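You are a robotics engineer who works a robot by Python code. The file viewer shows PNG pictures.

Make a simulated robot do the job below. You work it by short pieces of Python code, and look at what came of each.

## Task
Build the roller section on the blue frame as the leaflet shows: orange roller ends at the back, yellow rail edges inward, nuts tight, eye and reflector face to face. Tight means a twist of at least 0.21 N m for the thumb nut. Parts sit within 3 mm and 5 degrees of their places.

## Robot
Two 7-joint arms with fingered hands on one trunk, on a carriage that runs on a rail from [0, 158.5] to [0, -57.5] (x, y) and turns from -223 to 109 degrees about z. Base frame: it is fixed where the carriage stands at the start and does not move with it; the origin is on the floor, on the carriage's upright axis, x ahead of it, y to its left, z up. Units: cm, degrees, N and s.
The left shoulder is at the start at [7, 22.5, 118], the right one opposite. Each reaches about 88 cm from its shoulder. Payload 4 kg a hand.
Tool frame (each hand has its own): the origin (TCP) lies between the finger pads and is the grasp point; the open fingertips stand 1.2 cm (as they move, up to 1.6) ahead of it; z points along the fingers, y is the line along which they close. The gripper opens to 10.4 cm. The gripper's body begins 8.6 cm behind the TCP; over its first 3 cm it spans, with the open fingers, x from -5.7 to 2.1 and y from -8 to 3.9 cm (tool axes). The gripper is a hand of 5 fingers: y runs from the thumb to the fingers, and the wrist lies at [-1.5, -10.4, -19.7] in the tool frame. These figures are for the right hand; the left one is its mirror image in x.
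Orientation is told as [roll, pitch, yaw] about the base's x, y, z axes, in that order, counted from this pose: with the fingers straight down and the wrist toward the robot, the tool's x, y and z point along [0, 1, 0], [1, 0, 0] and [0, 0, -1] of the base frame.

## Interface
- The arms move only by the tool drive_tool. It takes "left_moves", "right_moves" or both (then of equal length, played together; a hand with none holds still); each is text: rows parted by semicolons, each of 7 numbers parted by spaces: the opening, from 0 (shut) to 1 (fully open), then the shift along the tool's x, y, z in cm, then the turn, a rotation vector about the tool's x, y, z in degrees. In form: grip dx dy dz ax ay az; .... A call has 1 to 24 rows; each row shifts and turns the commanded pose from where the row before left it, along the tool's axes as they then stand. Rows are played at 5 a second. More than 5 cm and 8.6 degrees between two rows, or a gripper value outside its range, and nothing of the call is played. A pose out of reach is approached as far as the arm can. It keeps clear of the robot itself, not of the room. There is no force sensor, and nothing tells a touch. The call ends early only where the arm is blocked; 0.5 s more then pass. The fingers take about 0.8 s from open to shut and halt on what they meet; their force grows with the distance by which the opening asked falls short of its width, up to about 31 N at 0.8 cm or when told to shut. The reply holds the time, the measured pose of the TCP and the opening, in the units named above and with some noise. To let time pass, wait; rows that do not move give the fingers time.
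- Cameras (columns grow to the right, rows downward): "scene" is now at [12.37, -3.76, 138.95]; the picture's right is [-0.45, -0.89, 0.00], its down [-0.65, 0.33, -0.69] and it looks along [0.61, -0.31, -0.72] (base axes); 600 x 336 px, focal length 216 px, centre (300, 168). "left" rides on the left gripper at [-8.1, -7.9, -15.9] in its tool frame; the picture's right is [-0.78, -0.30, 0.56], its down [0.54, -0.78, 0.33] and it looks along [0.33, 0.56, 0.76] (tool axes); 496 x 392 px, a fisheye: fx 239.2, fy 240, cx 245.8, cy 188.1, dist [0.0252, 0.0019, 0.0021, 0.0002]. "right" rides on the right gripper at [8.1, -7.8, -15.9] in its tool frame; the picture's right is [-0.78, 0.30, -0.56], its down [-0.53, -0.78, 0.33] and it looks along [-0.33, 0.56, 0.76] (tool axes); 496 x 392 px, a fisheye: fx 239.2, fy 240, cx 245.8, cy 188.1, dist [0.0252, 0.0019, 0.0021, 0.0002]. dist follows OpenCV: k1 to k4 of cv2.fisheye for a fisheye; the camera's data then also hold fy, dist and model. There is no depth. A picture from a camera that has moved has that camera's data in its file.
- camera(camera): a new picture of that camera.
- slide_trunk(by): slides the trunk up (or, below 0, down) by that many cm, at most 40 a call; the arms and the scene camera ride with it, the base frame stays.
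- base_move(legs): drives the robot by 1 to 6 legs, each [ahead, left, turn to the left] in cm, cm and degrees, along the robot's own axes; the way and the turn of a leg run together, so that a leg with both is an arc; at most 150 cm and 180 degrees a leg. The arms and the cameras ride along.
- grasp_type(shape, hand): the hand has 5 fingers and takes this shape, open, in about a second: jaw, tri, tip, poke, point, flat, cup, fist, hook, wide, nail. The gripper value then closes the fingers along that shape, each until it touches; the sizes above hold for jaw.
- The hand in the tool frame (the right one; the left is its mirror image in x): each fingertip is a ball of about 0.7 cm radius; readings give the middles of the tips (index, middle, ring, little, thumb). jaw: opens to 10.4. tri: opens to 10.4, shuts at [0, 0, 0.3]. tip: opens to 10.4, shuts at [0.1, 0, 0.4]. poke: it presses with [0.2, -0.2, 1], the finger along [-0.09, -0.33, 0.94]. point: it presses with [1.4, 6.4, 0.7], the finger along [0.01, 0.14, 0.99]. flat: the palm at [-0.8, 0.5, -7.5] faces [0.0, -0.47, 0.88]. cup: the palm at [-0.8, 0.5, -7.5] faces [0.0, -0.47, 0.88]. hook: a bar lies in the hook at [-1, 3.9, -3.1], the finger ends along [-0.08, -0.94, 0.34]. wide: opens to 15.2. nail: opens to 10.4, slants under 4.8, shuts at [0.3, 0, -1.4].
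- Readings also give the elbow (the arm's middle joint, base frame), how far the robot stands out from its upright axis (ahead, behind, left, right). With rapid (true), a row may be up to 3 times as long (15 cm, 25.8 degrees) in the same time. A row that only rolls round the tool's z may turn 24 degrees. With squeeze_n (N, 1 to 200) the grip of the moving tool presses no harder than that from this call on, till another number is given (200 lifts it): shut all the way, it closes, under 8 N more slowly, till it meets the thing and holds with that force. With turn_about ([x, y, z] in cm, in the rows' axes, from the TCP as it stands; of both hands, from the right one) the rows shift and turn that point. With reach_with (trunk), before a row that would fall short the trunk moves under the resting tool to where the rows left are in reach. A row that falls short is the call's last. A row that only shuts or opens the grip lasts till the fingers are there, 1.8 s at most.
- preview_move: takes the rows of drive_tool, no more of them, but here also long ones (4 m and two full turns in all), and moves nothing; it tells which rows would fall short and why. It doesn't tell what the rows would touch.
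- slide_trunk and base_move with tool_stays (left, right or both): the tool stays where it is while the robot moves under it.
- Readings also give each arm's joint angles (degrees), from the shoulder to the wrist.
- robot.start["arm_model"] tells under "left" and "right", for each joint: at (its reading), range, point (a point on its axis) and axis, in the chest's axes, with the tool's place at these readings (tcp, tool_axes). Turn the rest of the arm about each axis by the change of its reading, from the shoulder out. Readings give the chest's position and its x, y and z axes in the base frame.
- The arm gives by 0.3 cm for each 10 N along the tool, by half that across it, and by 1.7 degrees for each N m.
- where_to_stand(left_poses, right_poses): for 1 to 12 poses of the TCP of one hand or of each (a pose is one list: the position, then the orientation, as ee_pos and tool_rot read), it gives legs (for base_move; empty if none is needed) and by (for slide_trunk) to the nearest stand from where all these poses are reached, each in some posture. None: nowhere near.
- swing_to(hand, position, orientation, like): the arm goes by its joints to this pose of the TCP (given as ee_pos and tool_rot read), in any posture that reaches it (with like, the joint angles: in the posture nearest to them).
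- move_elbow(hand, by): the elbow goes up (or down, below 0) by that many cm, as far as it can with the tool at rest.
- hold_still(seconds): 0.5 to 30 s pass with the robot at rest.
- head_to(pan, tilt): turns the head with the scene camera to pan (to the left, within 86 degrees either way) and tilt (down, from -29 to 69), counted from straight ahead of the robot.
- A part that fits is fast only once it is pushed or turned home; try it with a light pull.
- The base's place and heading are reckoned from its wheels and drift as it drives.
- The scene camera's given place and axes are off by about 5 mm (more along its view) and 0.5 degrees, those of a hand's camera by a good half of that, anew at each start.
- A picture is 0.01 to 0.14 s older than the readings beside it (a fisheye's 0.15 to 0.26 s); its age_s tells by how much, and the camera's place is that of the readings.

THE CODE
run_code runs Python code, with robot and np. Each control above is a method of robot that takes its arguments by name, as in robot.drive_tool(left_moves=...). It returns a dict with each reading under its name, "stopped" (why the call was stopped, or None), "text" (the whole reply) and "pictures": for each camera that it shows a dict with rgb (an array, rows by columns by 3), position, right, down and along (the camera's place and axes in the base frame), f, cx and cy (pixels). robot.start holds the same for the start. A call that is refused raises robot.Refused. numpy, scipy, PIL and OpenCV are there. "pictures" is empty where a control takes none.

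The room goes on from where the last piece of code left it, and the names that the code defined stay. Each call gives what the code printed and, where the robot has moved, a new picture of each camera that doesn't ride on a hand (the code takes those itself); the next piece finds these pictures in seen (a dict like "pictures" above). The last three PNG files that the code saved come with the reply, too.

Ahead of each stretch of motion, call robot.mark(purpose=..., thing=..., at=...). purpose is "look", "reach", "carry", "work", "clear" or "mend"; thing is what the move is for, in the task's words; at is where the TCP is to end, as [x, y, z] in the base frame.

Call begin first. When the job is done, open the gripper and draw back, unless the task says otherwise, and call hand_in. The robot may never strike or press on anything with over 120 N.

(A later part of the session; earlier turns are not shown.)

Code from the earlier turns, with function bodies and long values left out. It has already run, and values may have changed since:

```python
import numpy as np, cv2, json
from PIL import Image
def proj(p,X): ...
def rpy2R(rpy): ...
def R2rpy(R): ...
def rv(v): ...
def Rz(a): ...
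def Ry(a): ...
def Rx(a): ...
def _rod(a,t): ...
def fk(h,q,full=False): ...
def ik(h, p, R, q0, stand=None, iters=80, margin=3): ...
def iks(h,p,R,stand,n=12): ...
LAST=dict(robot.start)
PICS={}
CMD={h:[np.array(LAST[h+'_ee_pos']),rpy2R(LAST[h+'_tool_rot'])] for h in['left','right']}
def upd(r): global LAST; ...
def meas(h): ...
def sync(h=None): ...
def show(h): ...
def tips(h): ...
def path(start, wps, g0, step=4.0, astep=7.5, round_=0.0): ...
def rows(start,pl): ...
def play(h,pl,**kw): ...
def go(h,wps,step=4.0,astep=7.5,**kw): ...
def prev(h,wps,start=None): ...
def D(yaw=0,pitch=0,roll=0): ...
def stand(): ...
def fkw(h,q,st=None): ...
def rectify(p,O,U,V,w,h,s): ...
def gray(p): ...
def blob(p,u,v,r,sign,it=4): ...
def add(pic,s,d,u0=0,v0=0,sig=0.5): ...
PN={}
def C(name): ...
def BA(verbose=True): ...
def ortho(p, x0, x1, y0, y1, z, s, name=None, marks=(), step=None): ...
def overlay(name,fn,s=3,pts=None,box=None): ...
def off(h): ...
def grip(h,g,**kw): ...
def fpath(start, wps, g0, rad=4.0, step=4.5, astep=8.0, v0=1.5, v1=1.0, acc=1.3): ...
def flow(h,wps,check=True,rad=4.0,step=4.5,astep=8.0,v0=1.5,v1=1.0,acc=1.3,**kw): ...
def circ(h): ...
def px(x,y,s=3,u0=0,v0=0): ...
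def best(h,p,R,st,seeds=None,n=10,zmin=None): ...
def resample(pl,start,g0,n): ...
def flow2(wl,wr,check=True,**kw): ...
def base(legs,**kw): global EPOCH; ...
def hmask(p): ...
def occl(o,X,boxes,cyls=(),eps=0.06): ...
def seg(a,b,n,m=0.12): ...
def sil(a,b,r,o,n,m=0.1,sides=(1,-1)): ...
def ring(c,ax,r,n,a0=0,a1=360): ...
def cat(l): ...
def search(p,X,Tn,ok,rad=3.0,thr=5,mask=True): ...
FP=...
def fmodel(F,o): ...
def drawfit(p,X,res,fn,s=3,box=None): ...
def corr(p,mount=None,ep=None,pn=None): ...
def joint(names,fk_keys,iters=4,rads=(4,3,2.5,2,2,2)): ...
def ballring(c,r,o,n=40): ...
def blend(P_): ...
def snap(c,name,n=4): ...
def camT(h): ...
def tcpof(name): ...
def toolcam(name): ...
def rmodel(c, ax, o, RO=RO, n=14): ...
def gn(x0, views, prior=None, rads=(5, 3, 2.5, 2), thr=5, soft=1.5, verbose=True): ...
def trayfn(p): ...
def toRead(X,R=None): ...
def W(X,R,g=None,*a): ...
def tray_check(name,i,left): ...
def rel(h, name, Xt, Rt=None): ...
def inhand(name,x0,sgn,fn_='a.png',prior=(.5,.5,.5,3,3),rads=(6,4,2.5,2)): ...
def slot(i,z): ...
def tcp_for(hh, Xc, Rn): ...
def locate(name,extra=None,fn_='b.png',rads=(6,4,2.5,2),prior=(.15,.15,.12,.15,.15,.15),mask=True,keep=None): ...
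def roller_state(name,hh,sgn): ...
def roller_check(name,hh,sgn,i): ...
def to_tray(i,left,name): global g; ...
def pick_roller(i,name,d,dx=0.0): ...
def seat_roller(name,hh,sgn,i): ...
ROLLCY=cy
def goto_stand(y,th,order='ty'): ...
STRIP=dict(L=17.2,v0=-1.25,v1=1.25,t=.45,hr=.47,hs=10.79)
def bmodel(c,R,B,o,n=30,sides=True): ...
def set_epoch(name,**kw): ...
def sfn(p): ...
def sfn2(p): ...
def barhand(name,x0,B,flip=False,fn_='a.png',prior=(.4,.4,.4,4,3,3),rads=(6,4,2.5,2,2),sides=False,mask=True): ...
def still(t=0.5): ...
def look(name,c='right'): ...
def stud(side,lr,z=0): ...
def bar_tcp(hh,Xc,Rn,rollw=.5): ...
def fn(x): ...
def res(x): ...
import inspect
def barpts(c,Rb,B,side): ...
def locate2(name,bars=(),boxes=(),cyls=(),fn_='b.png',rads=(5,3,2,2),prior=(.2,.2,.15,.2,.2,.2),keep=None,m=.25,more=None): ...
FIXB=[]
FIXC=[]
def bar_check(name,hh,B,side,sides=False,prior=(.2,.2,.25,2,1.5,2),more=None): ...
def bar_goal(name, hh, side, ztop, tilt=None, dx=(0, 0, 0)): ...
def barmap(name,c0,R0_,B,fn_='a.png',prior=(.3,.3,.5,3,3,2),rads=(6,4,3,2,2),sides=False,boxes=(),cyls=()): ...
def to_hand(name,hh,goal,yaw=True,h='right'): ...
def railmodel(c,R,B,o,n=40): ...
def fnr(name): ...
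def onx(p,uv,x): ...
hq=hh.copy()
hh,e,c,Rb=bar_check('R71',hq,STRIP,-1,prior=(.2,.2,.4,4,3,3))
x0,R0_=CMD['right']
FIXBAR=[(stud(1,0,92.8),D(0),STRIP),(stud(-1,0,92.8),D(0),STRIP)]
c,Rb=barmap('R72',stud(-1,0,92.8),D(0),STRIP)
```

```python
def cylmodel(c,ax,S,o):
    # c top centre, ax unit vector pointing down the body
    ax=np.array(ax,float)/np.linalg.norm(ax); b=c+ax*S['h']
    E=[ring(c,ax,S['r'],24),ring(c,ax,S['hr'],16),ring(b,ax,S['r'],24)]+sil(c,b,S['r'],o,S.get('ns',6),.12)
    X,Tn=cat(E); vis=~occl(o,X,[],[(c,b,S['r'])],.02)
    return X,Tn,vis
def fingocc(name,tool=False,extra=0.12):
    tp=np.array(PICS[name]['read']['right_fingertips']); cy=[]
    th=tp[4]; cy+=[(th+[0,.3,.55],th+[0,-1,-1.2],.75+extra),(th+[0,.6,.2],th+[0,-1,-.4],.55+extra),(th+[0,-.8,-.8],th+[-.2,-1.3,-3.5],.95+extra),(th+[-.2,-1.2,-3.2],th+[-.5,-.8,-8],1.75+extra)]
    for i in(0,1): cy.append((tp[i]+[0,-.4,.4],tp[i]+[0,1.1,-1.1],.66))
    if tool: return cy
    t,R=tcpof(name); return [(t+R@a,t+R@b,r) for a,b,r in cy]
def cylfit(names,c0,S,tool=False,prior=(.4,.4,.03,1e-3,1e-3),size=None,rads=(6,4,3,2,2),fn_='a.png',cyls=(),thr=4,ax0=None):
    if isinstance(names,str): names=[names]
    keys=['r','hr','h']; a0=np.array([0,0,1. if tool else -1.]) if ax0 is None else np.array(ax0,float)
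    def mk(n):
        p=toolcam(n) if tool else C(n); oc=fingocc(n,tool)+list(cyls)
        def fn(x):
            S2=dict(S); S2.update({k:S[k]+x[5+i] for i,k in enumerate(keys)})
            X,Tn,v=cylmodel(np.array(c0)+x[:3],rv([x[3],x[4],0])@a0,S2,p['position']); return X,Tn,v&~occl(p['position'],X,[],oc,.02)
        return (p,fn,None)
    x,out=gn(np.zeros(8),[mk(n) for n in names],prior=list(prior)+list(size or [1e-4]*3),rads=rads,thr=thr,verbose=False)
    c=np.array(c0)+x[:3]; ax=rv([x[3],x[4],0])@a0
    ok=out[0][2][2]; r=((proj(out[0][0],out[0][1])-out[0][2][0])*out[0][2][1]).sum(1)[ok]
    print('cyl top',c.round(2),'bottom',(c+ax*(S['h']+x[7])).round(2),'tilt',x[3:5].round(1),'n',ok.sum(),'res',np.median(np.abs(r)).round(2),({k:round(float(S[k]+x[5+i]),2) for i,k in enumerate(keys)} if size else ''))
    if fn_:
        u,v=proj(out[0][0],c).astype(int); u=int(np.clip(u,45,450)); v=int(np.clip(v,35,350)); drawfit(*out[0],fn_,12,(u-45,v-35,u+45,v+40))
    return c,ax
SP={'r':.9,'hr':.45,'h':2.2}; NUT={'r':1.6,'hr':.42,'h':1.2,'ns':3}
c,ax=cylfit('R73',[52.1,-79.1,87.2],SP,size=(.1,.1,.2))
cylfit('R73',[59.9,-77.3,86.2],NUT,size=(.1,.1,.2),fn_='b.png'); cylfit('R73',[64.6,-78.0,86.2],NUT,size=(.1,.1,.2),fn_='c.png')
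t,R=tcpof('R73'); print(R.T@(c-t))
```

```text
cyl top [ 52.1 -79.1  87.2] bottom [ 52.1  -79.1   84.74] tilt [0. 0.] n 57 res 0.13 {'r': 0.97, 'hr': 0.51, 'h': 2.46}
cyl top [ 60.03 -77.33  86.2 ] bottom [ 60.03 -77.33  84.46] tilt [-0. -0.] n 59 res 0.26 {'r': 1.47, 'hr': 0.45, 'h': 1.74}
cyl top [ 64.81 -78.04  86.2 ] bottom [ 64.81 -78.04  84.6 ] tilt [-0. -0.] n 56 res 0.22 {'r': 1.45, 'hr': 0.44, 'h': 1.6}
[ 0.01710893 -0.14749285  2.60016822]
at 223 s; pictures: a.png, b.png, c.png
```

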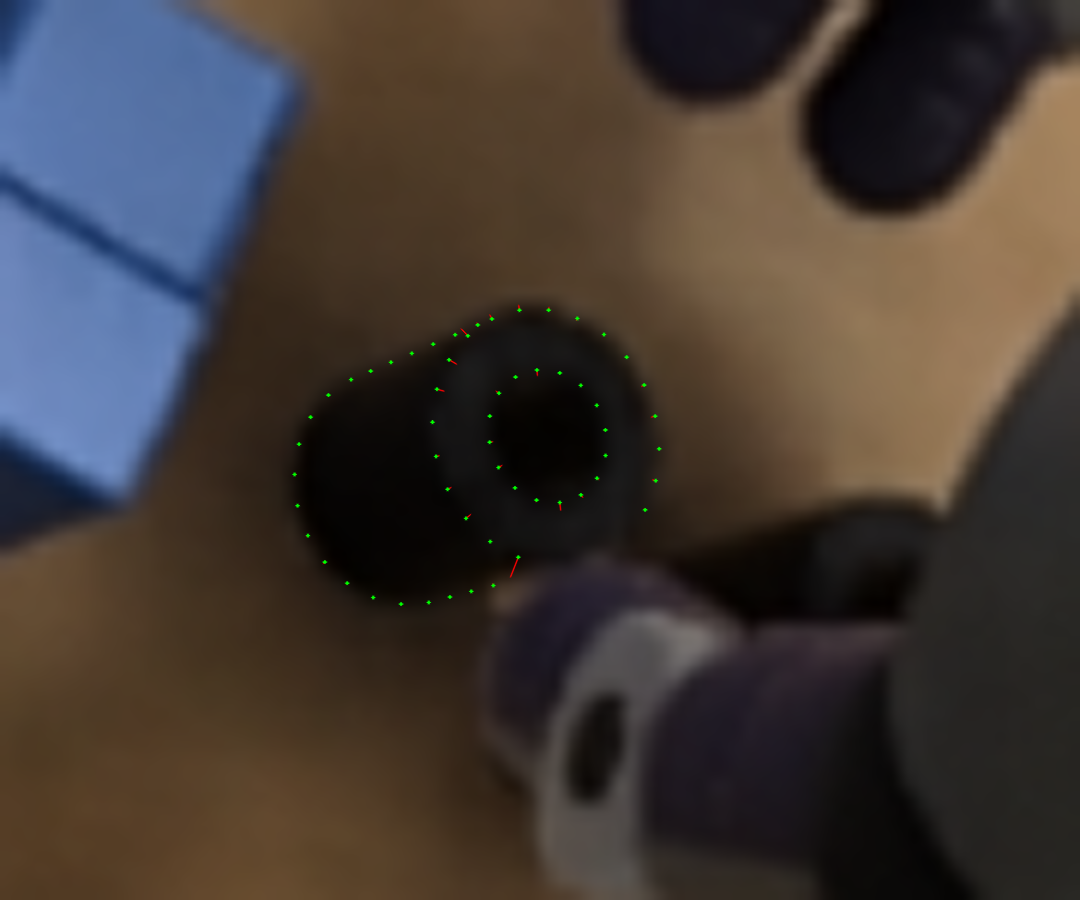

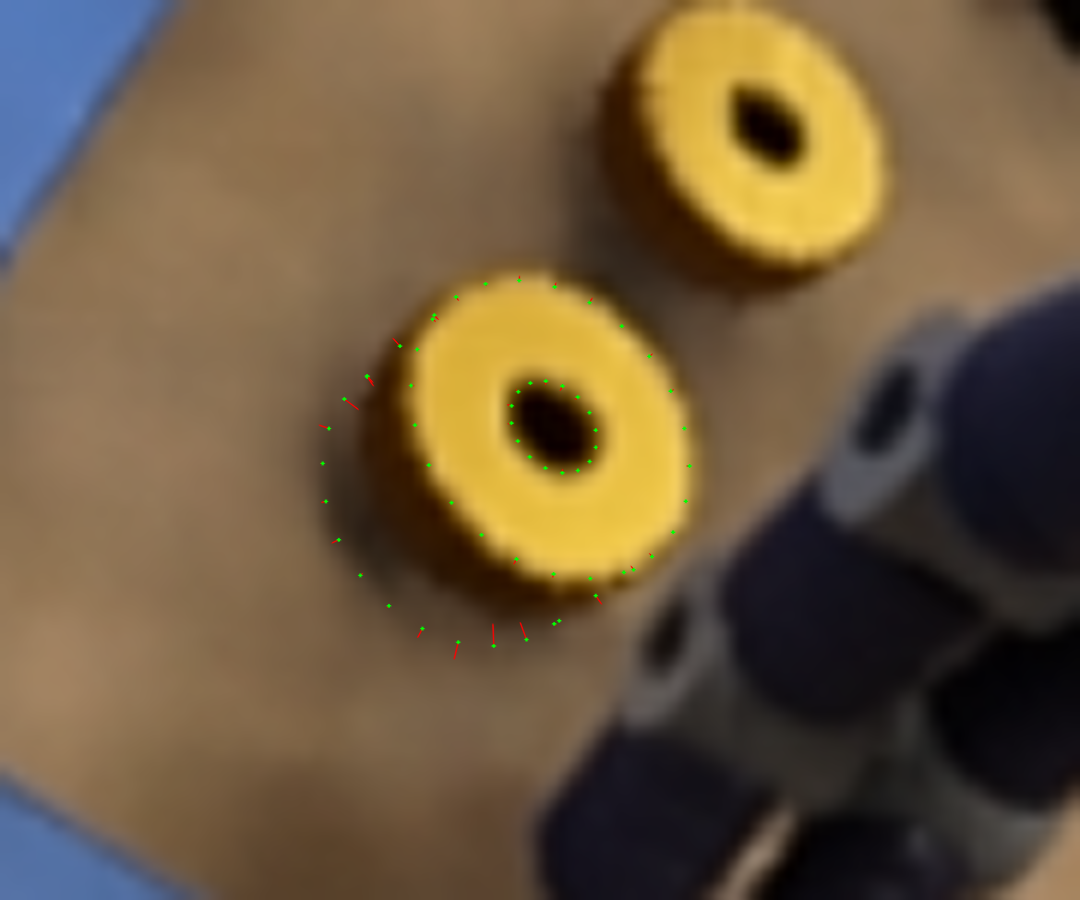

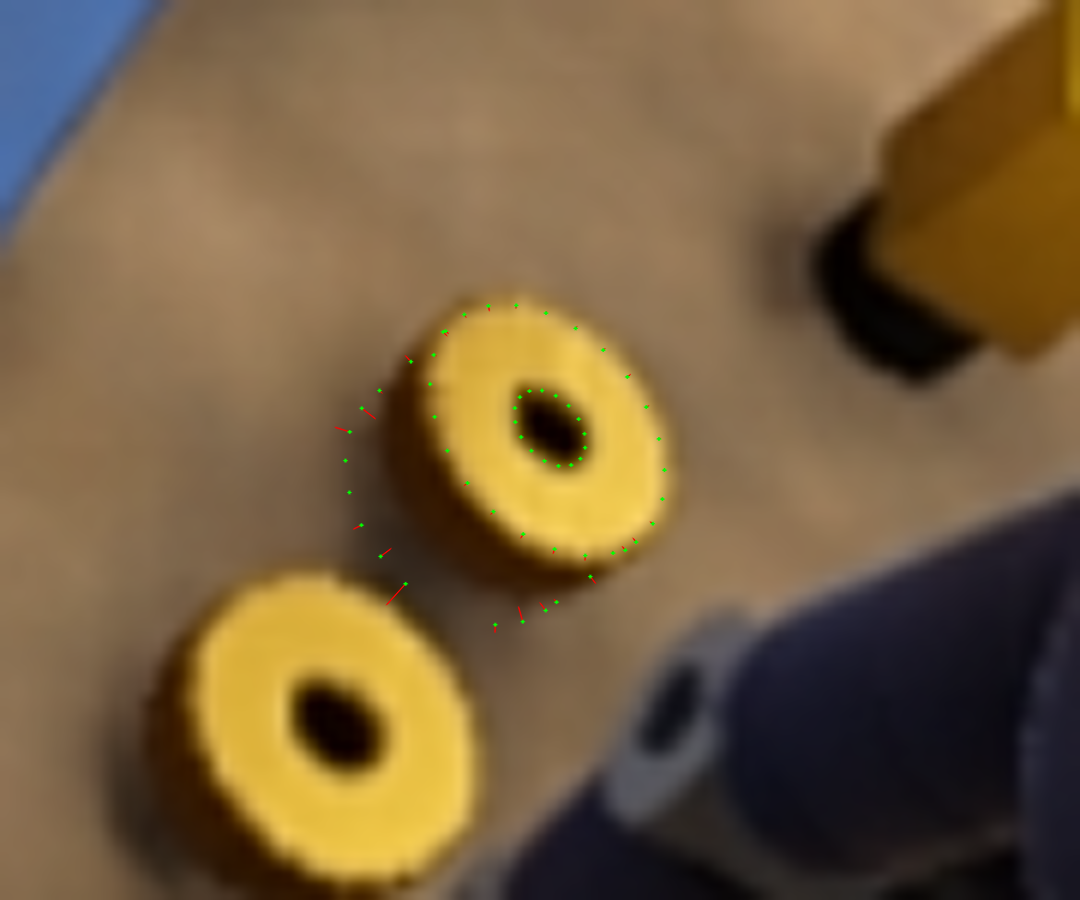

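```python
SP={'r':.98,'hr':.5,'h':2.45}; NUT={'r':1.48,'hr':.45,'h':1.0,'ns':3}
SG=np.array([0.05,0.05,-.45])
x,R=rel('right','R73',c-D(0)@SG,D(0))
flow('right',[(x,R,0.31)],step=1.2,v0=.6,v1=.3,acc=.4)
grip('right',0,squeeze_n=8); show('right'); print(circ('right'),LAST['right_fingertips'])
robot.mark(purpose='carry',thing='spacer',at=[49.6,-58.6,94.8])
flow('right',[(x+[0,0,3],R,0)],step=1.2,v0=.5,v1=.6,acc=.5)
look('R74'); print(circ('right'),LAST['right_fingertips'])
cs,ax=cylfit('R74',SG,SP,tool=True,prior=(.2,.2,.2,5,5))
```

```text
right t 226.2 pos [ 51.84 -79.19  86.7 ] rot [0.3, -0.2, -0.1] gap 1.39 | meas-cmd [-0.08 -0.06  0.15] [ 0.07 -0.13  0.37] 
   q [84.3, 77.6, -105.4, 113.4, 48.7, -44.9, 55.5] elbow [16.4, -97.92, 116.96] chest [-0.06, -42.47, 118.41]
(array([ 0.17, -0.23]), np.float64(1.6)) [[0.77, 1.26, 0.42], [-0.85, 1.01, 0.53], [-2.54, -0.71, -5.5], [-3.71, -0.91, -6.16], [-0.03, -1.82, 0.33]]
(array([ 0.12, -0.08]), np.float64(1.49)) [[0.99, 1.13, 0.38], [-0.92, 0.98, 0.29], [-2.51, -0.53, -6.65], [-3.69, -0.54, -7.08], [0.05, -1.57, 0.25]]
cyl top [ 0.06  0.06 -0.44] bottom [0.03 0.   2.01] tilt [ 1.4 -0.9] n 35 res 0.13
at 228 s; pictures: scene, a.png
```

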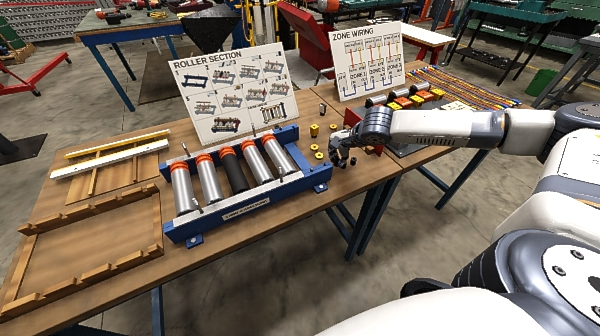

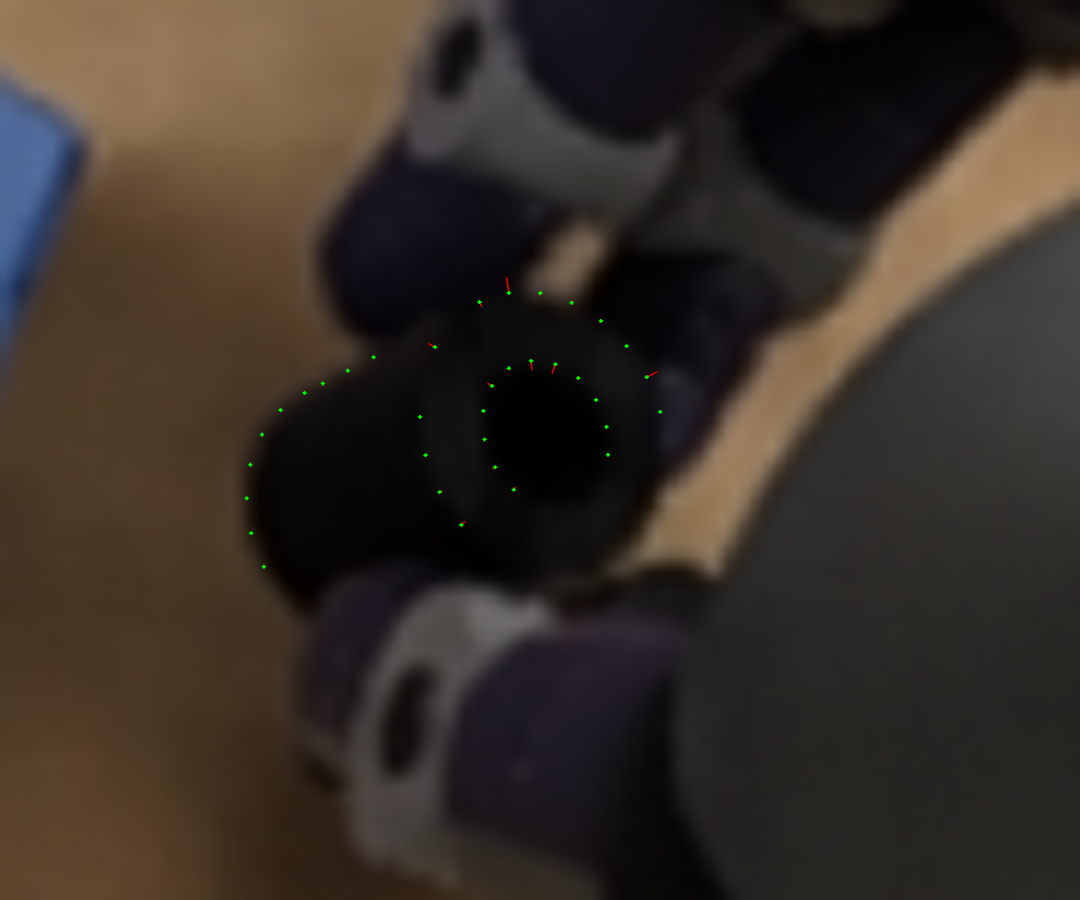

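```python
def cyl_check(name,cs,ax,S,tgt,zp=.06,fn_='a.png',tp=4):
    cs,ax=cylfit(name,cs,S,tool=True,prior=(.2,.2,zp,tp,tp),ax0=ax,rads=(4,3,2,2),fn_=fn_)
    t,R=tcpof(name); oc=[(t+R@cs,t+R@(cs+ax*S['h']),S['r'])]
    locate2(name,FIXBAR,FIXB,FIXC+oc); t,R=tcpof(name)
    top=t+R@cs; bot=t+R@(cs+ax*S['h']); e=bot-tgt
    print('PN',PN[name].round(2),'bottom-target',e.round(2),'top-target',(top-tgt).round(2)); return cs,ax,e
Rn=D(-15); tg=stud(-1,-1,FP['sz']); bt=cs+ax*SP['h']
xh=tg+[0,0,.45]-Rn@bt
flow('right',[W([51.8,-78,99.5],D(-3),0,5),W(xh+[.2,-2,2.2],Rn,0,2),W(xh,Rn,0)],step=3.8,v0=1.2,v1=.4,acc=.9)
look('R75'); show('right'); print(circ('right'))
cs,ax,e=cyl_check('R75',cs,ax,SP,tg)
```

```text
right t 231.5 pos [ 49.77 -58.8  101.08] rot [-0.1, 0.2, -14.8] gap 1.23 | meas-cmd [ 0.1  -0.15  0.27] [-0.05  0.22  0.23] 
   q [102.1, 47.1, -97.9, 126.7, 60.5, -89.1, 95.4] elbow [31.48, -88.19, 123.14] chest [-0.05, -42.54, 118.08]
(array([ 0.15, -0.09]), np.float64(1.48))
cyl top [ 0.08  0.12 -0.44] bottom [0.06 0.02 2.  ] tilt [0.9 0.5] n 33 res 0.22 
fit [-0.07  0.09  0.04 -0.03  0.07 -0.06] sd [0.03 0.03 0.04 0.06 0.11 0.05] [(62, 0.19)]
PN [-0.07  0.09  0.04 -0.03  0.07 -0.06] bottom-target [ 0.09 -0.03  0.82] top-target [ 0.2  -0.03  3.27]
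at 231 s; pictures: scene, a.png, b.png
```

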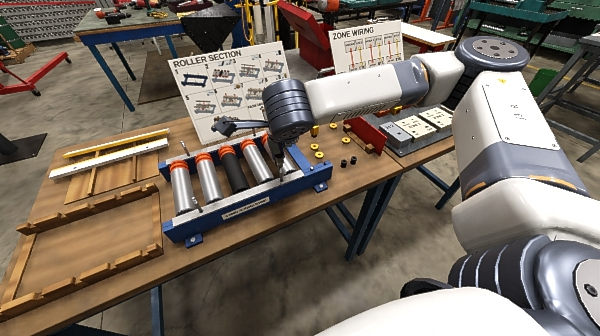

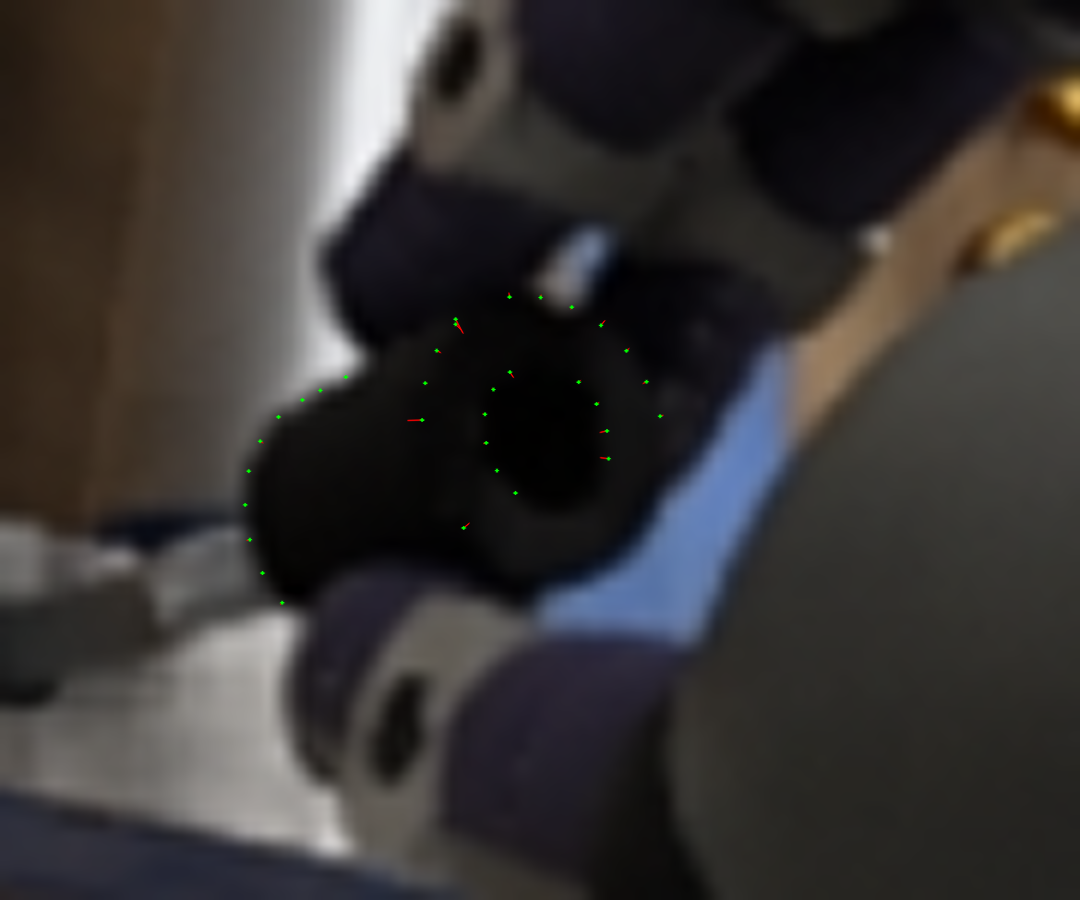

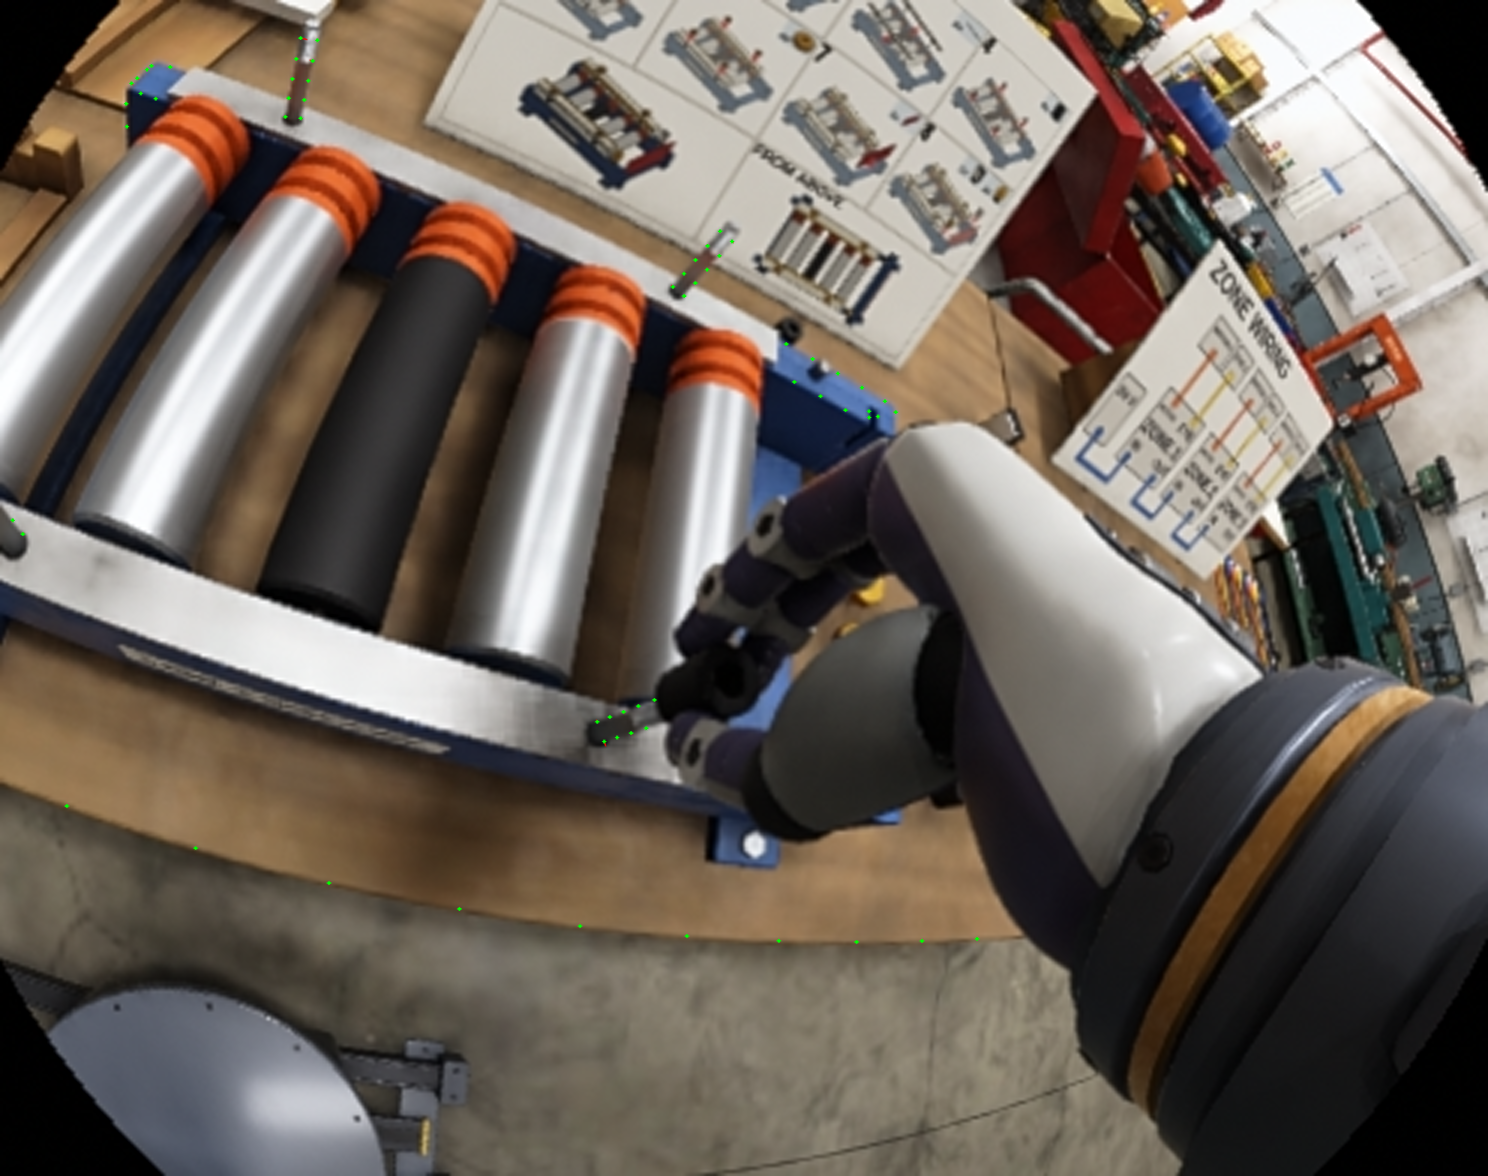

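```python
SB=[(np.array([72.42,-47.85,92.81]),D(-.12),STRIP),(np.array([49.61,-47.83,92.83]),D(-.04),STRIP)]
FIXBAR=list(SB)
def locate2(name,bars=(),boxes=(),cyls=(),fn_='b.png',rads=(5,3,2,2),prior=(.2,.2,.15,.2,.2,.2),keep=None,m=.25,more=None):
    P_=PICS[name]; p0=C(name); o=p0['position']; X,Tn,oc=fmodel(FP,o); vis=~occl(*oc); own=-np.ones(len(X),int)
    for i,(c,Rb,B) in enumerate(bars):
        if any(c is b[0] for b in FIXBAR):
            X2,T2,v2=bmodel(c,Rb,B,o,n=24,sides=False); k=len(X2)-24; X=np.r_[X,X2[:k]]; Tn=np.r_[Tn,T2[:k]]; vis=np.r_[vis,v2[:k]]; own=np.r_[own,np.full(k,i)]
    if more is not None:
        X2,T2,v2=more(o); X=np.r_[X,X2]; Tn=np.r_[Tn,T2]; vis=np.r_[vis,v2]; own=np.r_[own,-np.ones(len(X2),int)]
    vis&=~occl(o,X,[(np.array(a)-m,np.array(b)+m) for a,b in boxes],[(a,b,r+m*.5) for a,b,r in list(cyls)+list(ROLLCY)],.06)
    for i,(c,Rb,B) in enumerate(bars):
        vis&=(own==i)|~occl(Rb.T@(o-c),(X-c)@Rb,[([-B['L']-m,B['v0']-m,-m*.4],[B['L']+m,B['v1']+m,B['t']+m*.4])],(),.06)
    if keep is not None: vis&=keep(X)
    x,out=gn(np.zeros(6),[(lambda x:corr(P_,pn=x),lambda x:(X,Tn,vis),True)],prior=prior,rads=rads); PN[name]=x
    if fn_: drawfit(*out[0],fn_)
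    return x
cs,ax,e=cyl_check('R75',cs,ax,SP,tg)
x0,R0_=CMD['right']
flow('right',[(x0+[-e[0],-e[1],-e[2]*.6],R0_,0,.1),(x0+[-e[0],-e[1],-e[2]-.35],R0_,0)],step=.3,v0=.2,v1=.15,acc=.1)
look('R76'); show('right'); print(circ('right'))
cs2,ax2,e=cyl_check('R76',cs,ax,SP,tg,zp=.15)
```

```text
cyl top [ 0.08  0.12 -0.44] bottom [0.06 0.02 2.  ] tilt [ 0. -0.] n 32 res 0.22 
fit [-0.04  0.08  0.02 -0.06  0.21 -0.05] sd [0.01 0.03 0.03 0.05 0.08 0.04] [(142, 0.19)]
PN [-0.04  0.08  0.02 -0.06  0.21 -0.05] bottom-target [ 0.12 -0.04  0.8 ] top-target [ 0.23 -0.04  3.25]
right t 233.2 pos [ 49.58 -58.69 100.  ] rot [-0.1, 0.0, -14.9] gap 1.24 | meas-cmd [ 0.03 -0.08  0.34] [-0.1   0.03  0.13] 
   q [100.8, 46.9, -98.6, 127.2, 58.6, -88.9, 96.6] elbow [31.53, -88.28, 122.12] chest [-0.04, -42.64, 118.04]
(array([ 0.16, -0.09]), np.float64(1.48))
cyl top [ 0.16  0.11 -0.46] bottom [-0.08  0.09  1.98] tilt [-1.9 -5.2] n 35 res 0.15 
fit [ 0.    0.12 -0.03 -0.04  0.25 -0.04] sd [0.01 0.03 0.03 0.05 0.07 0.04] [(138, 0.17)]
PN [ 0.    0.12 -0.03 -0.04  0.25 -0.04] bottom-target [-0.03 -0.03 -0.3 ] top-target [0.06 0.2  2.14]
at 233 s; pictures: scene, a.png, b.png
```

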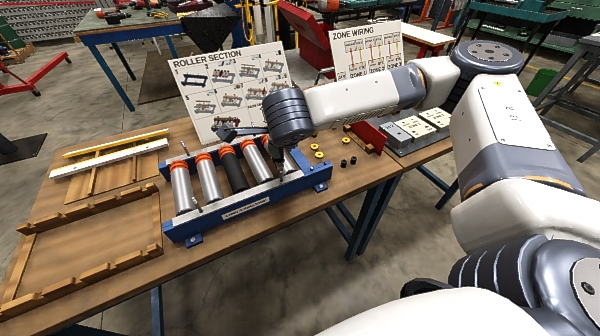

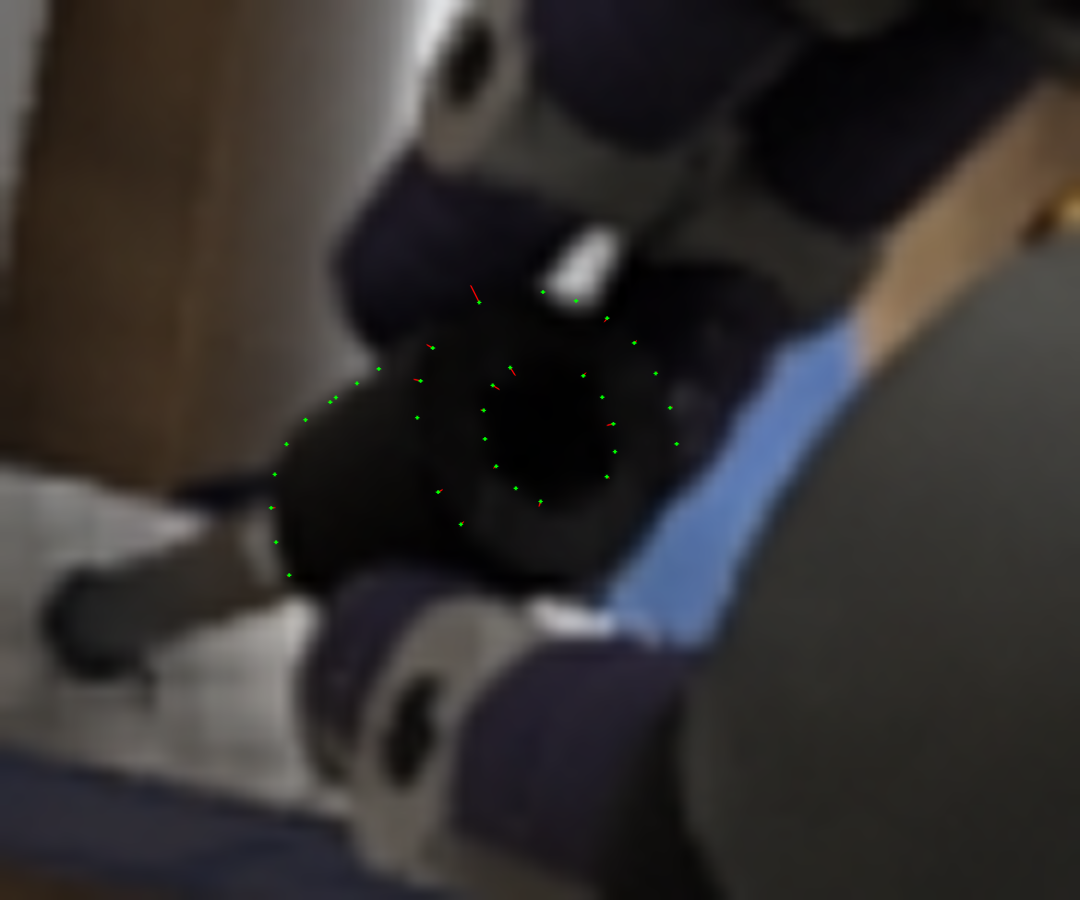

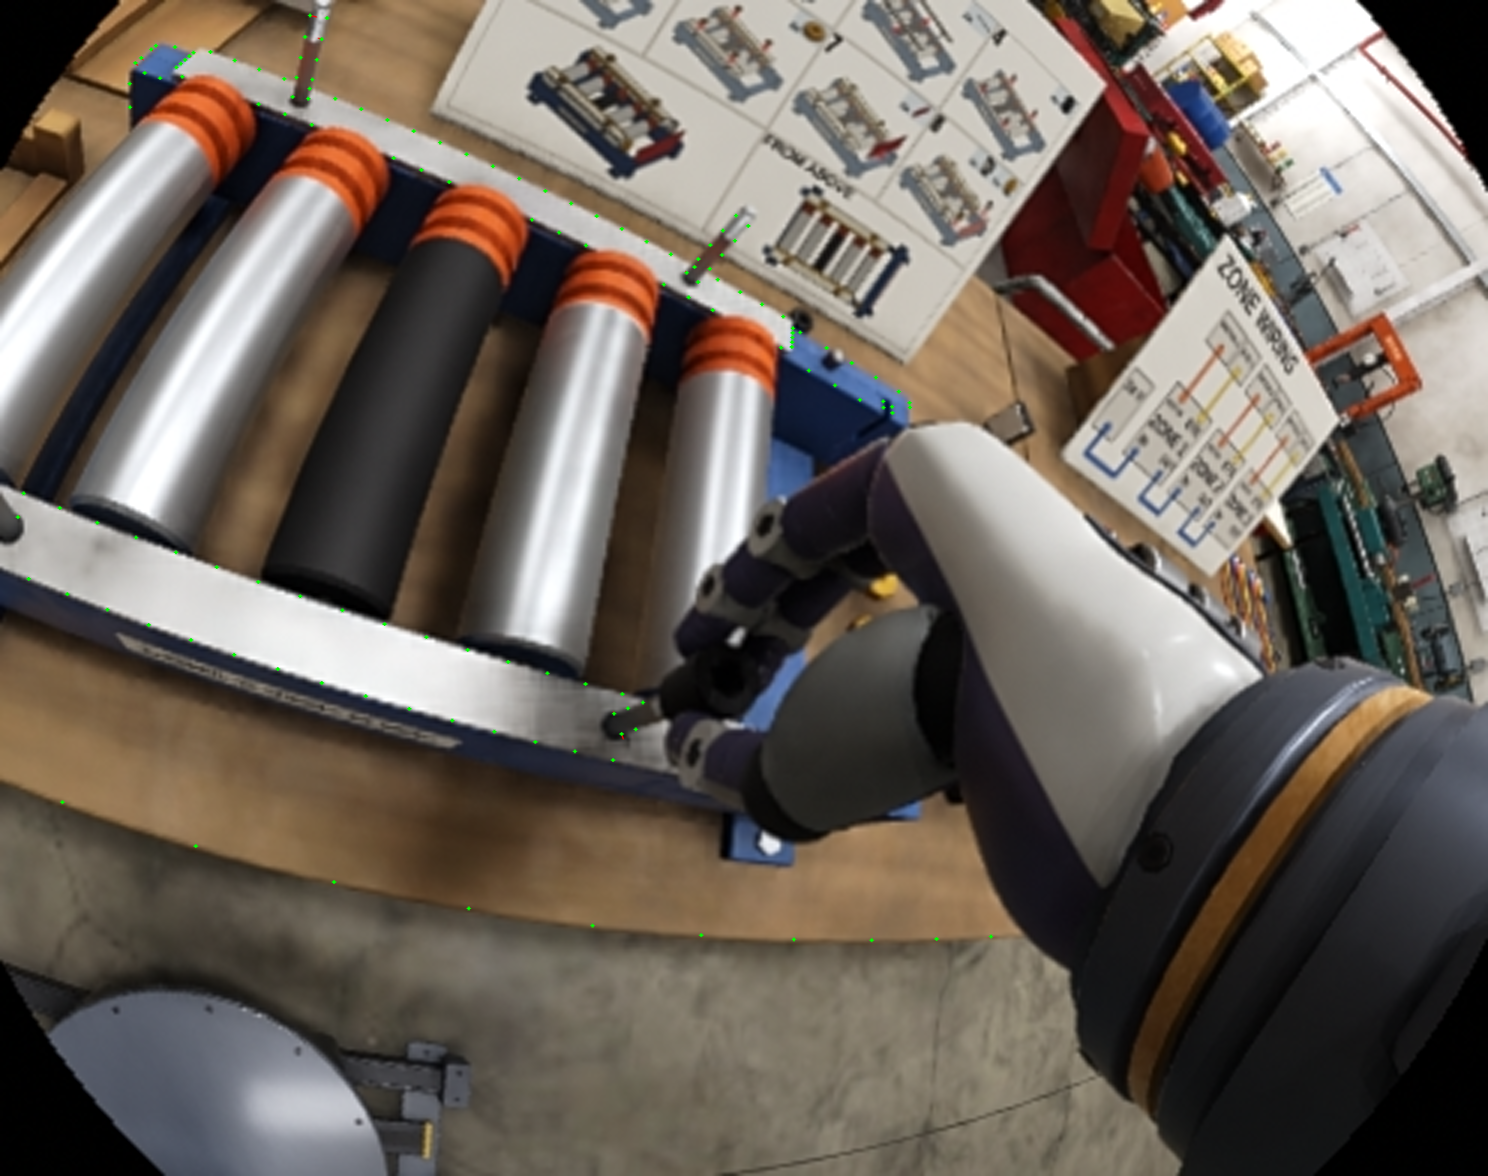

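```python
x0,R0_=CMD['right']
flow('right',[(x0+[-.03,-.14,-.2],R0_,0,.1),(x0+[-.03,-.14,-1.3],R0_,0)],step=.4,v0=.15,v1=.2,acc=.1)
look('R77'); show('right'); print(circ('right'))
cs2,ax2,e=cyl_check('R77',cs,ax,SP,tg,zp=.15)
```

```text
right t 235.1 pos [ 49.65 -58.74  98.48] rot [-0.1, 0.2, -14.8] gap 0.93 | meas-cmd [0.13 0.01 0.12] [-0.05  0.22  0.23] 
   q [98.9, 47.1, -99.6, 127.3, 56.2, -87.9, 97.3] elbow [31.55, -88.72, 121.52] chest [0.01, -42.56, 117.93]
(array([ 0.09, -0.1 ]), np.float64(1.47))
cyl top [ 0.1   0.06 -0.46] bottom [-0.01  0.06  1.98] tilt [-2.5 -2.2] n 34 res 0.43 
fit [ 0.03  0.02 -0.01 -0.16  0.15 -0.12] sd [0.01 0.03 0.03 0.05 0.07 0.05] [(124, 0.18)]
PN [ 0.03  0.02 -0.01 -0.16  0.15 -0.12] bottom-target [-0.04 -0.12 -1.89] top-target [-0.01 -0.01  0.56]
at 235 s; pictures: scene, a.png, b.png
```

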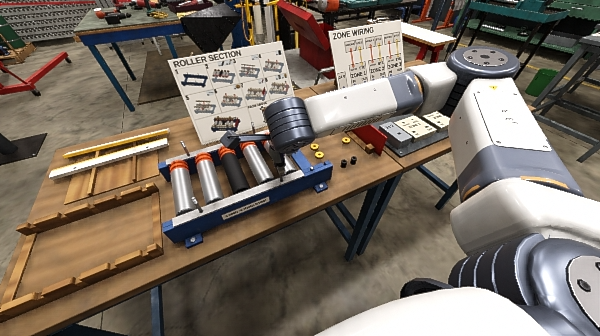

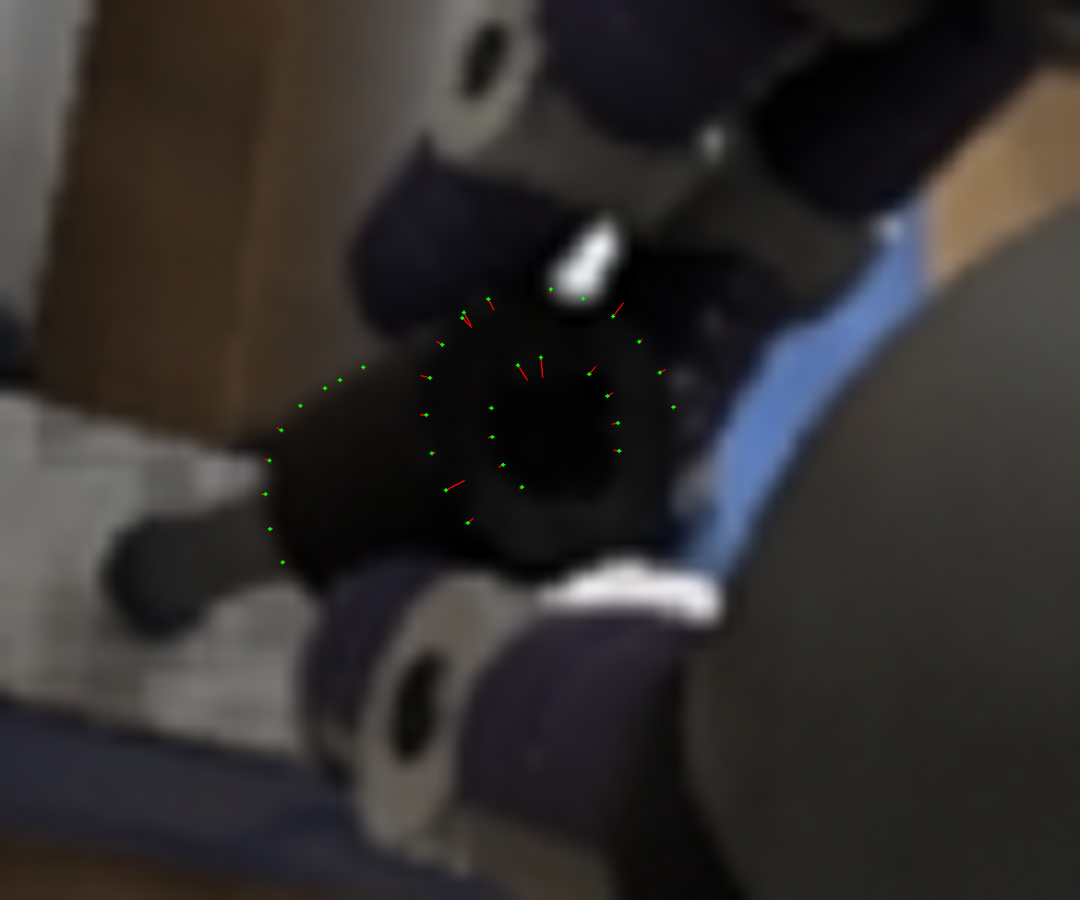

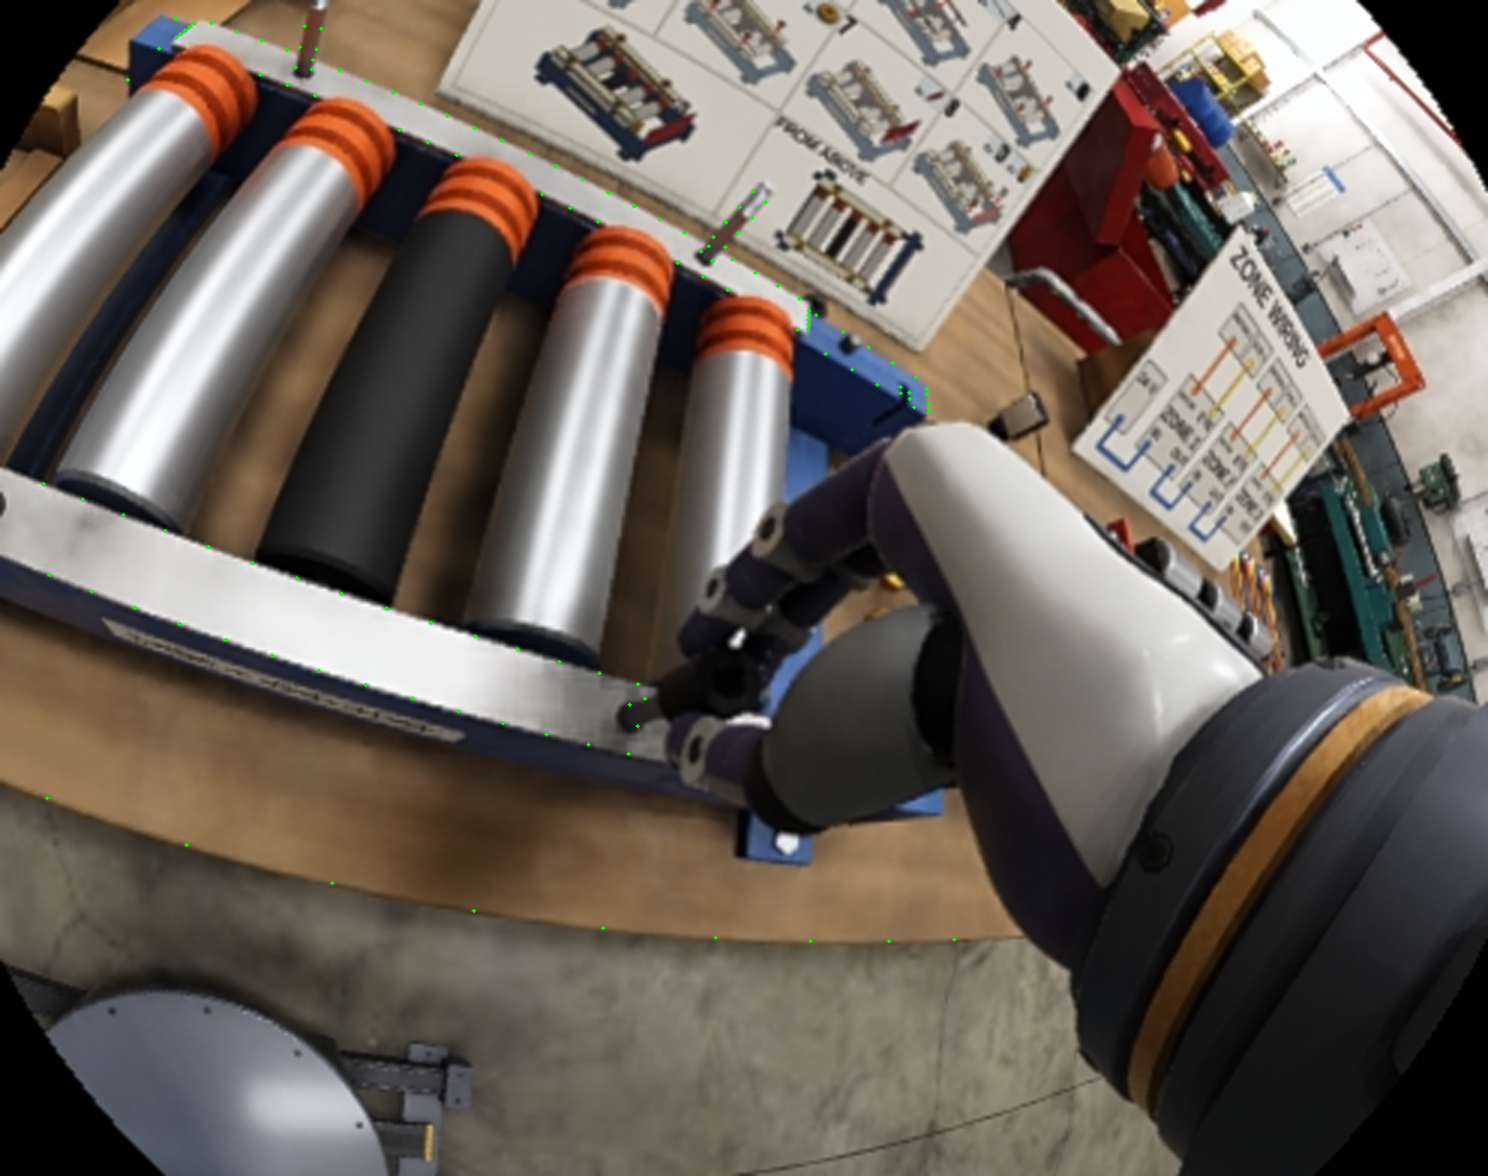

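```python
x0,R0_=CMD['right']
flow('right',[(x0+[-.02,.03,-3.4],R0_,0)],step=1.1,v0=.4,v1=.25,acc=.3); show('right')
robot.mark(purpose='clear',thing='spacer',at=[49.8,-60,101.5])
grip('right',0.30)
x0,R0_=CMD['right']
robot.mark(purpose='reach',thing='spacer',at=[52.2,-82.5,86.7])
flow('right',[(x0+[0,0,7.2],R0_,0.31,2),W([51.8,-79,100],D(0),0.31,6),W([52.15,-82.5,93],D(0),0.31,2),W([52.15,-82.5,89.3],D(0),0.31)],v0=1.0,v1=.7,acc=1.0)
look('R78'); show('right')
locate2('R78',FIXBAR,fn_='b.png')
c,ax=cylfit('R78',[52.2,-82.5,87.2],SP)
snap('scene','S78'); Image.fromarray(cv2.resize(PICS['S78']['rgb'][110:250,150:380],None,fx=6,fy=6,interpolation=cv2.INTER_CUBIC)).save('c.png')
```

```text
right t 236.5 pos [ 49.52 -58.81  95.18] rot [-0.1, 0.1, -14.9] gap 0.92 | meas-cmd [ 0.02 -0.09  0.22] [-0.07  0.12  0.13] 
   q [94.8, 46.8, -101.7, 127.1, 50.9, -86.4, 99.3] elbow [31.73, -88.43, 119.4] chest [0.03, -42.57, 117.93]
right t 241.4 pos [ 52.11 -82.44  89.37] rot [-0.1, 0.3, -0.1] gap 3.19 | meas-cmd [-0.06  0.05  0.07] [-0.1   0.3  -0.07] 
   q [84.5, 81.4, -100.3, 111.6, 57.5, -46.2, 44.5] elbow [14.15, -98.54, 117.29] chest [0.03, -42.51, 118.27]
fit [ 0.07  0.1  -0.1  -0.09 -0.35  0.07] sd [0.01 0.01 0.03 0.12 0.06 0.04] [(68, 0.19)]
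cyl top [ 52.29 -82.41  87.19] bottom [ 52.29 -82.41  84.74] tilt [ 0. -0.] n 64 res 0.21
at 241 s; pictures: scene, b.png, a.png, c.png
```

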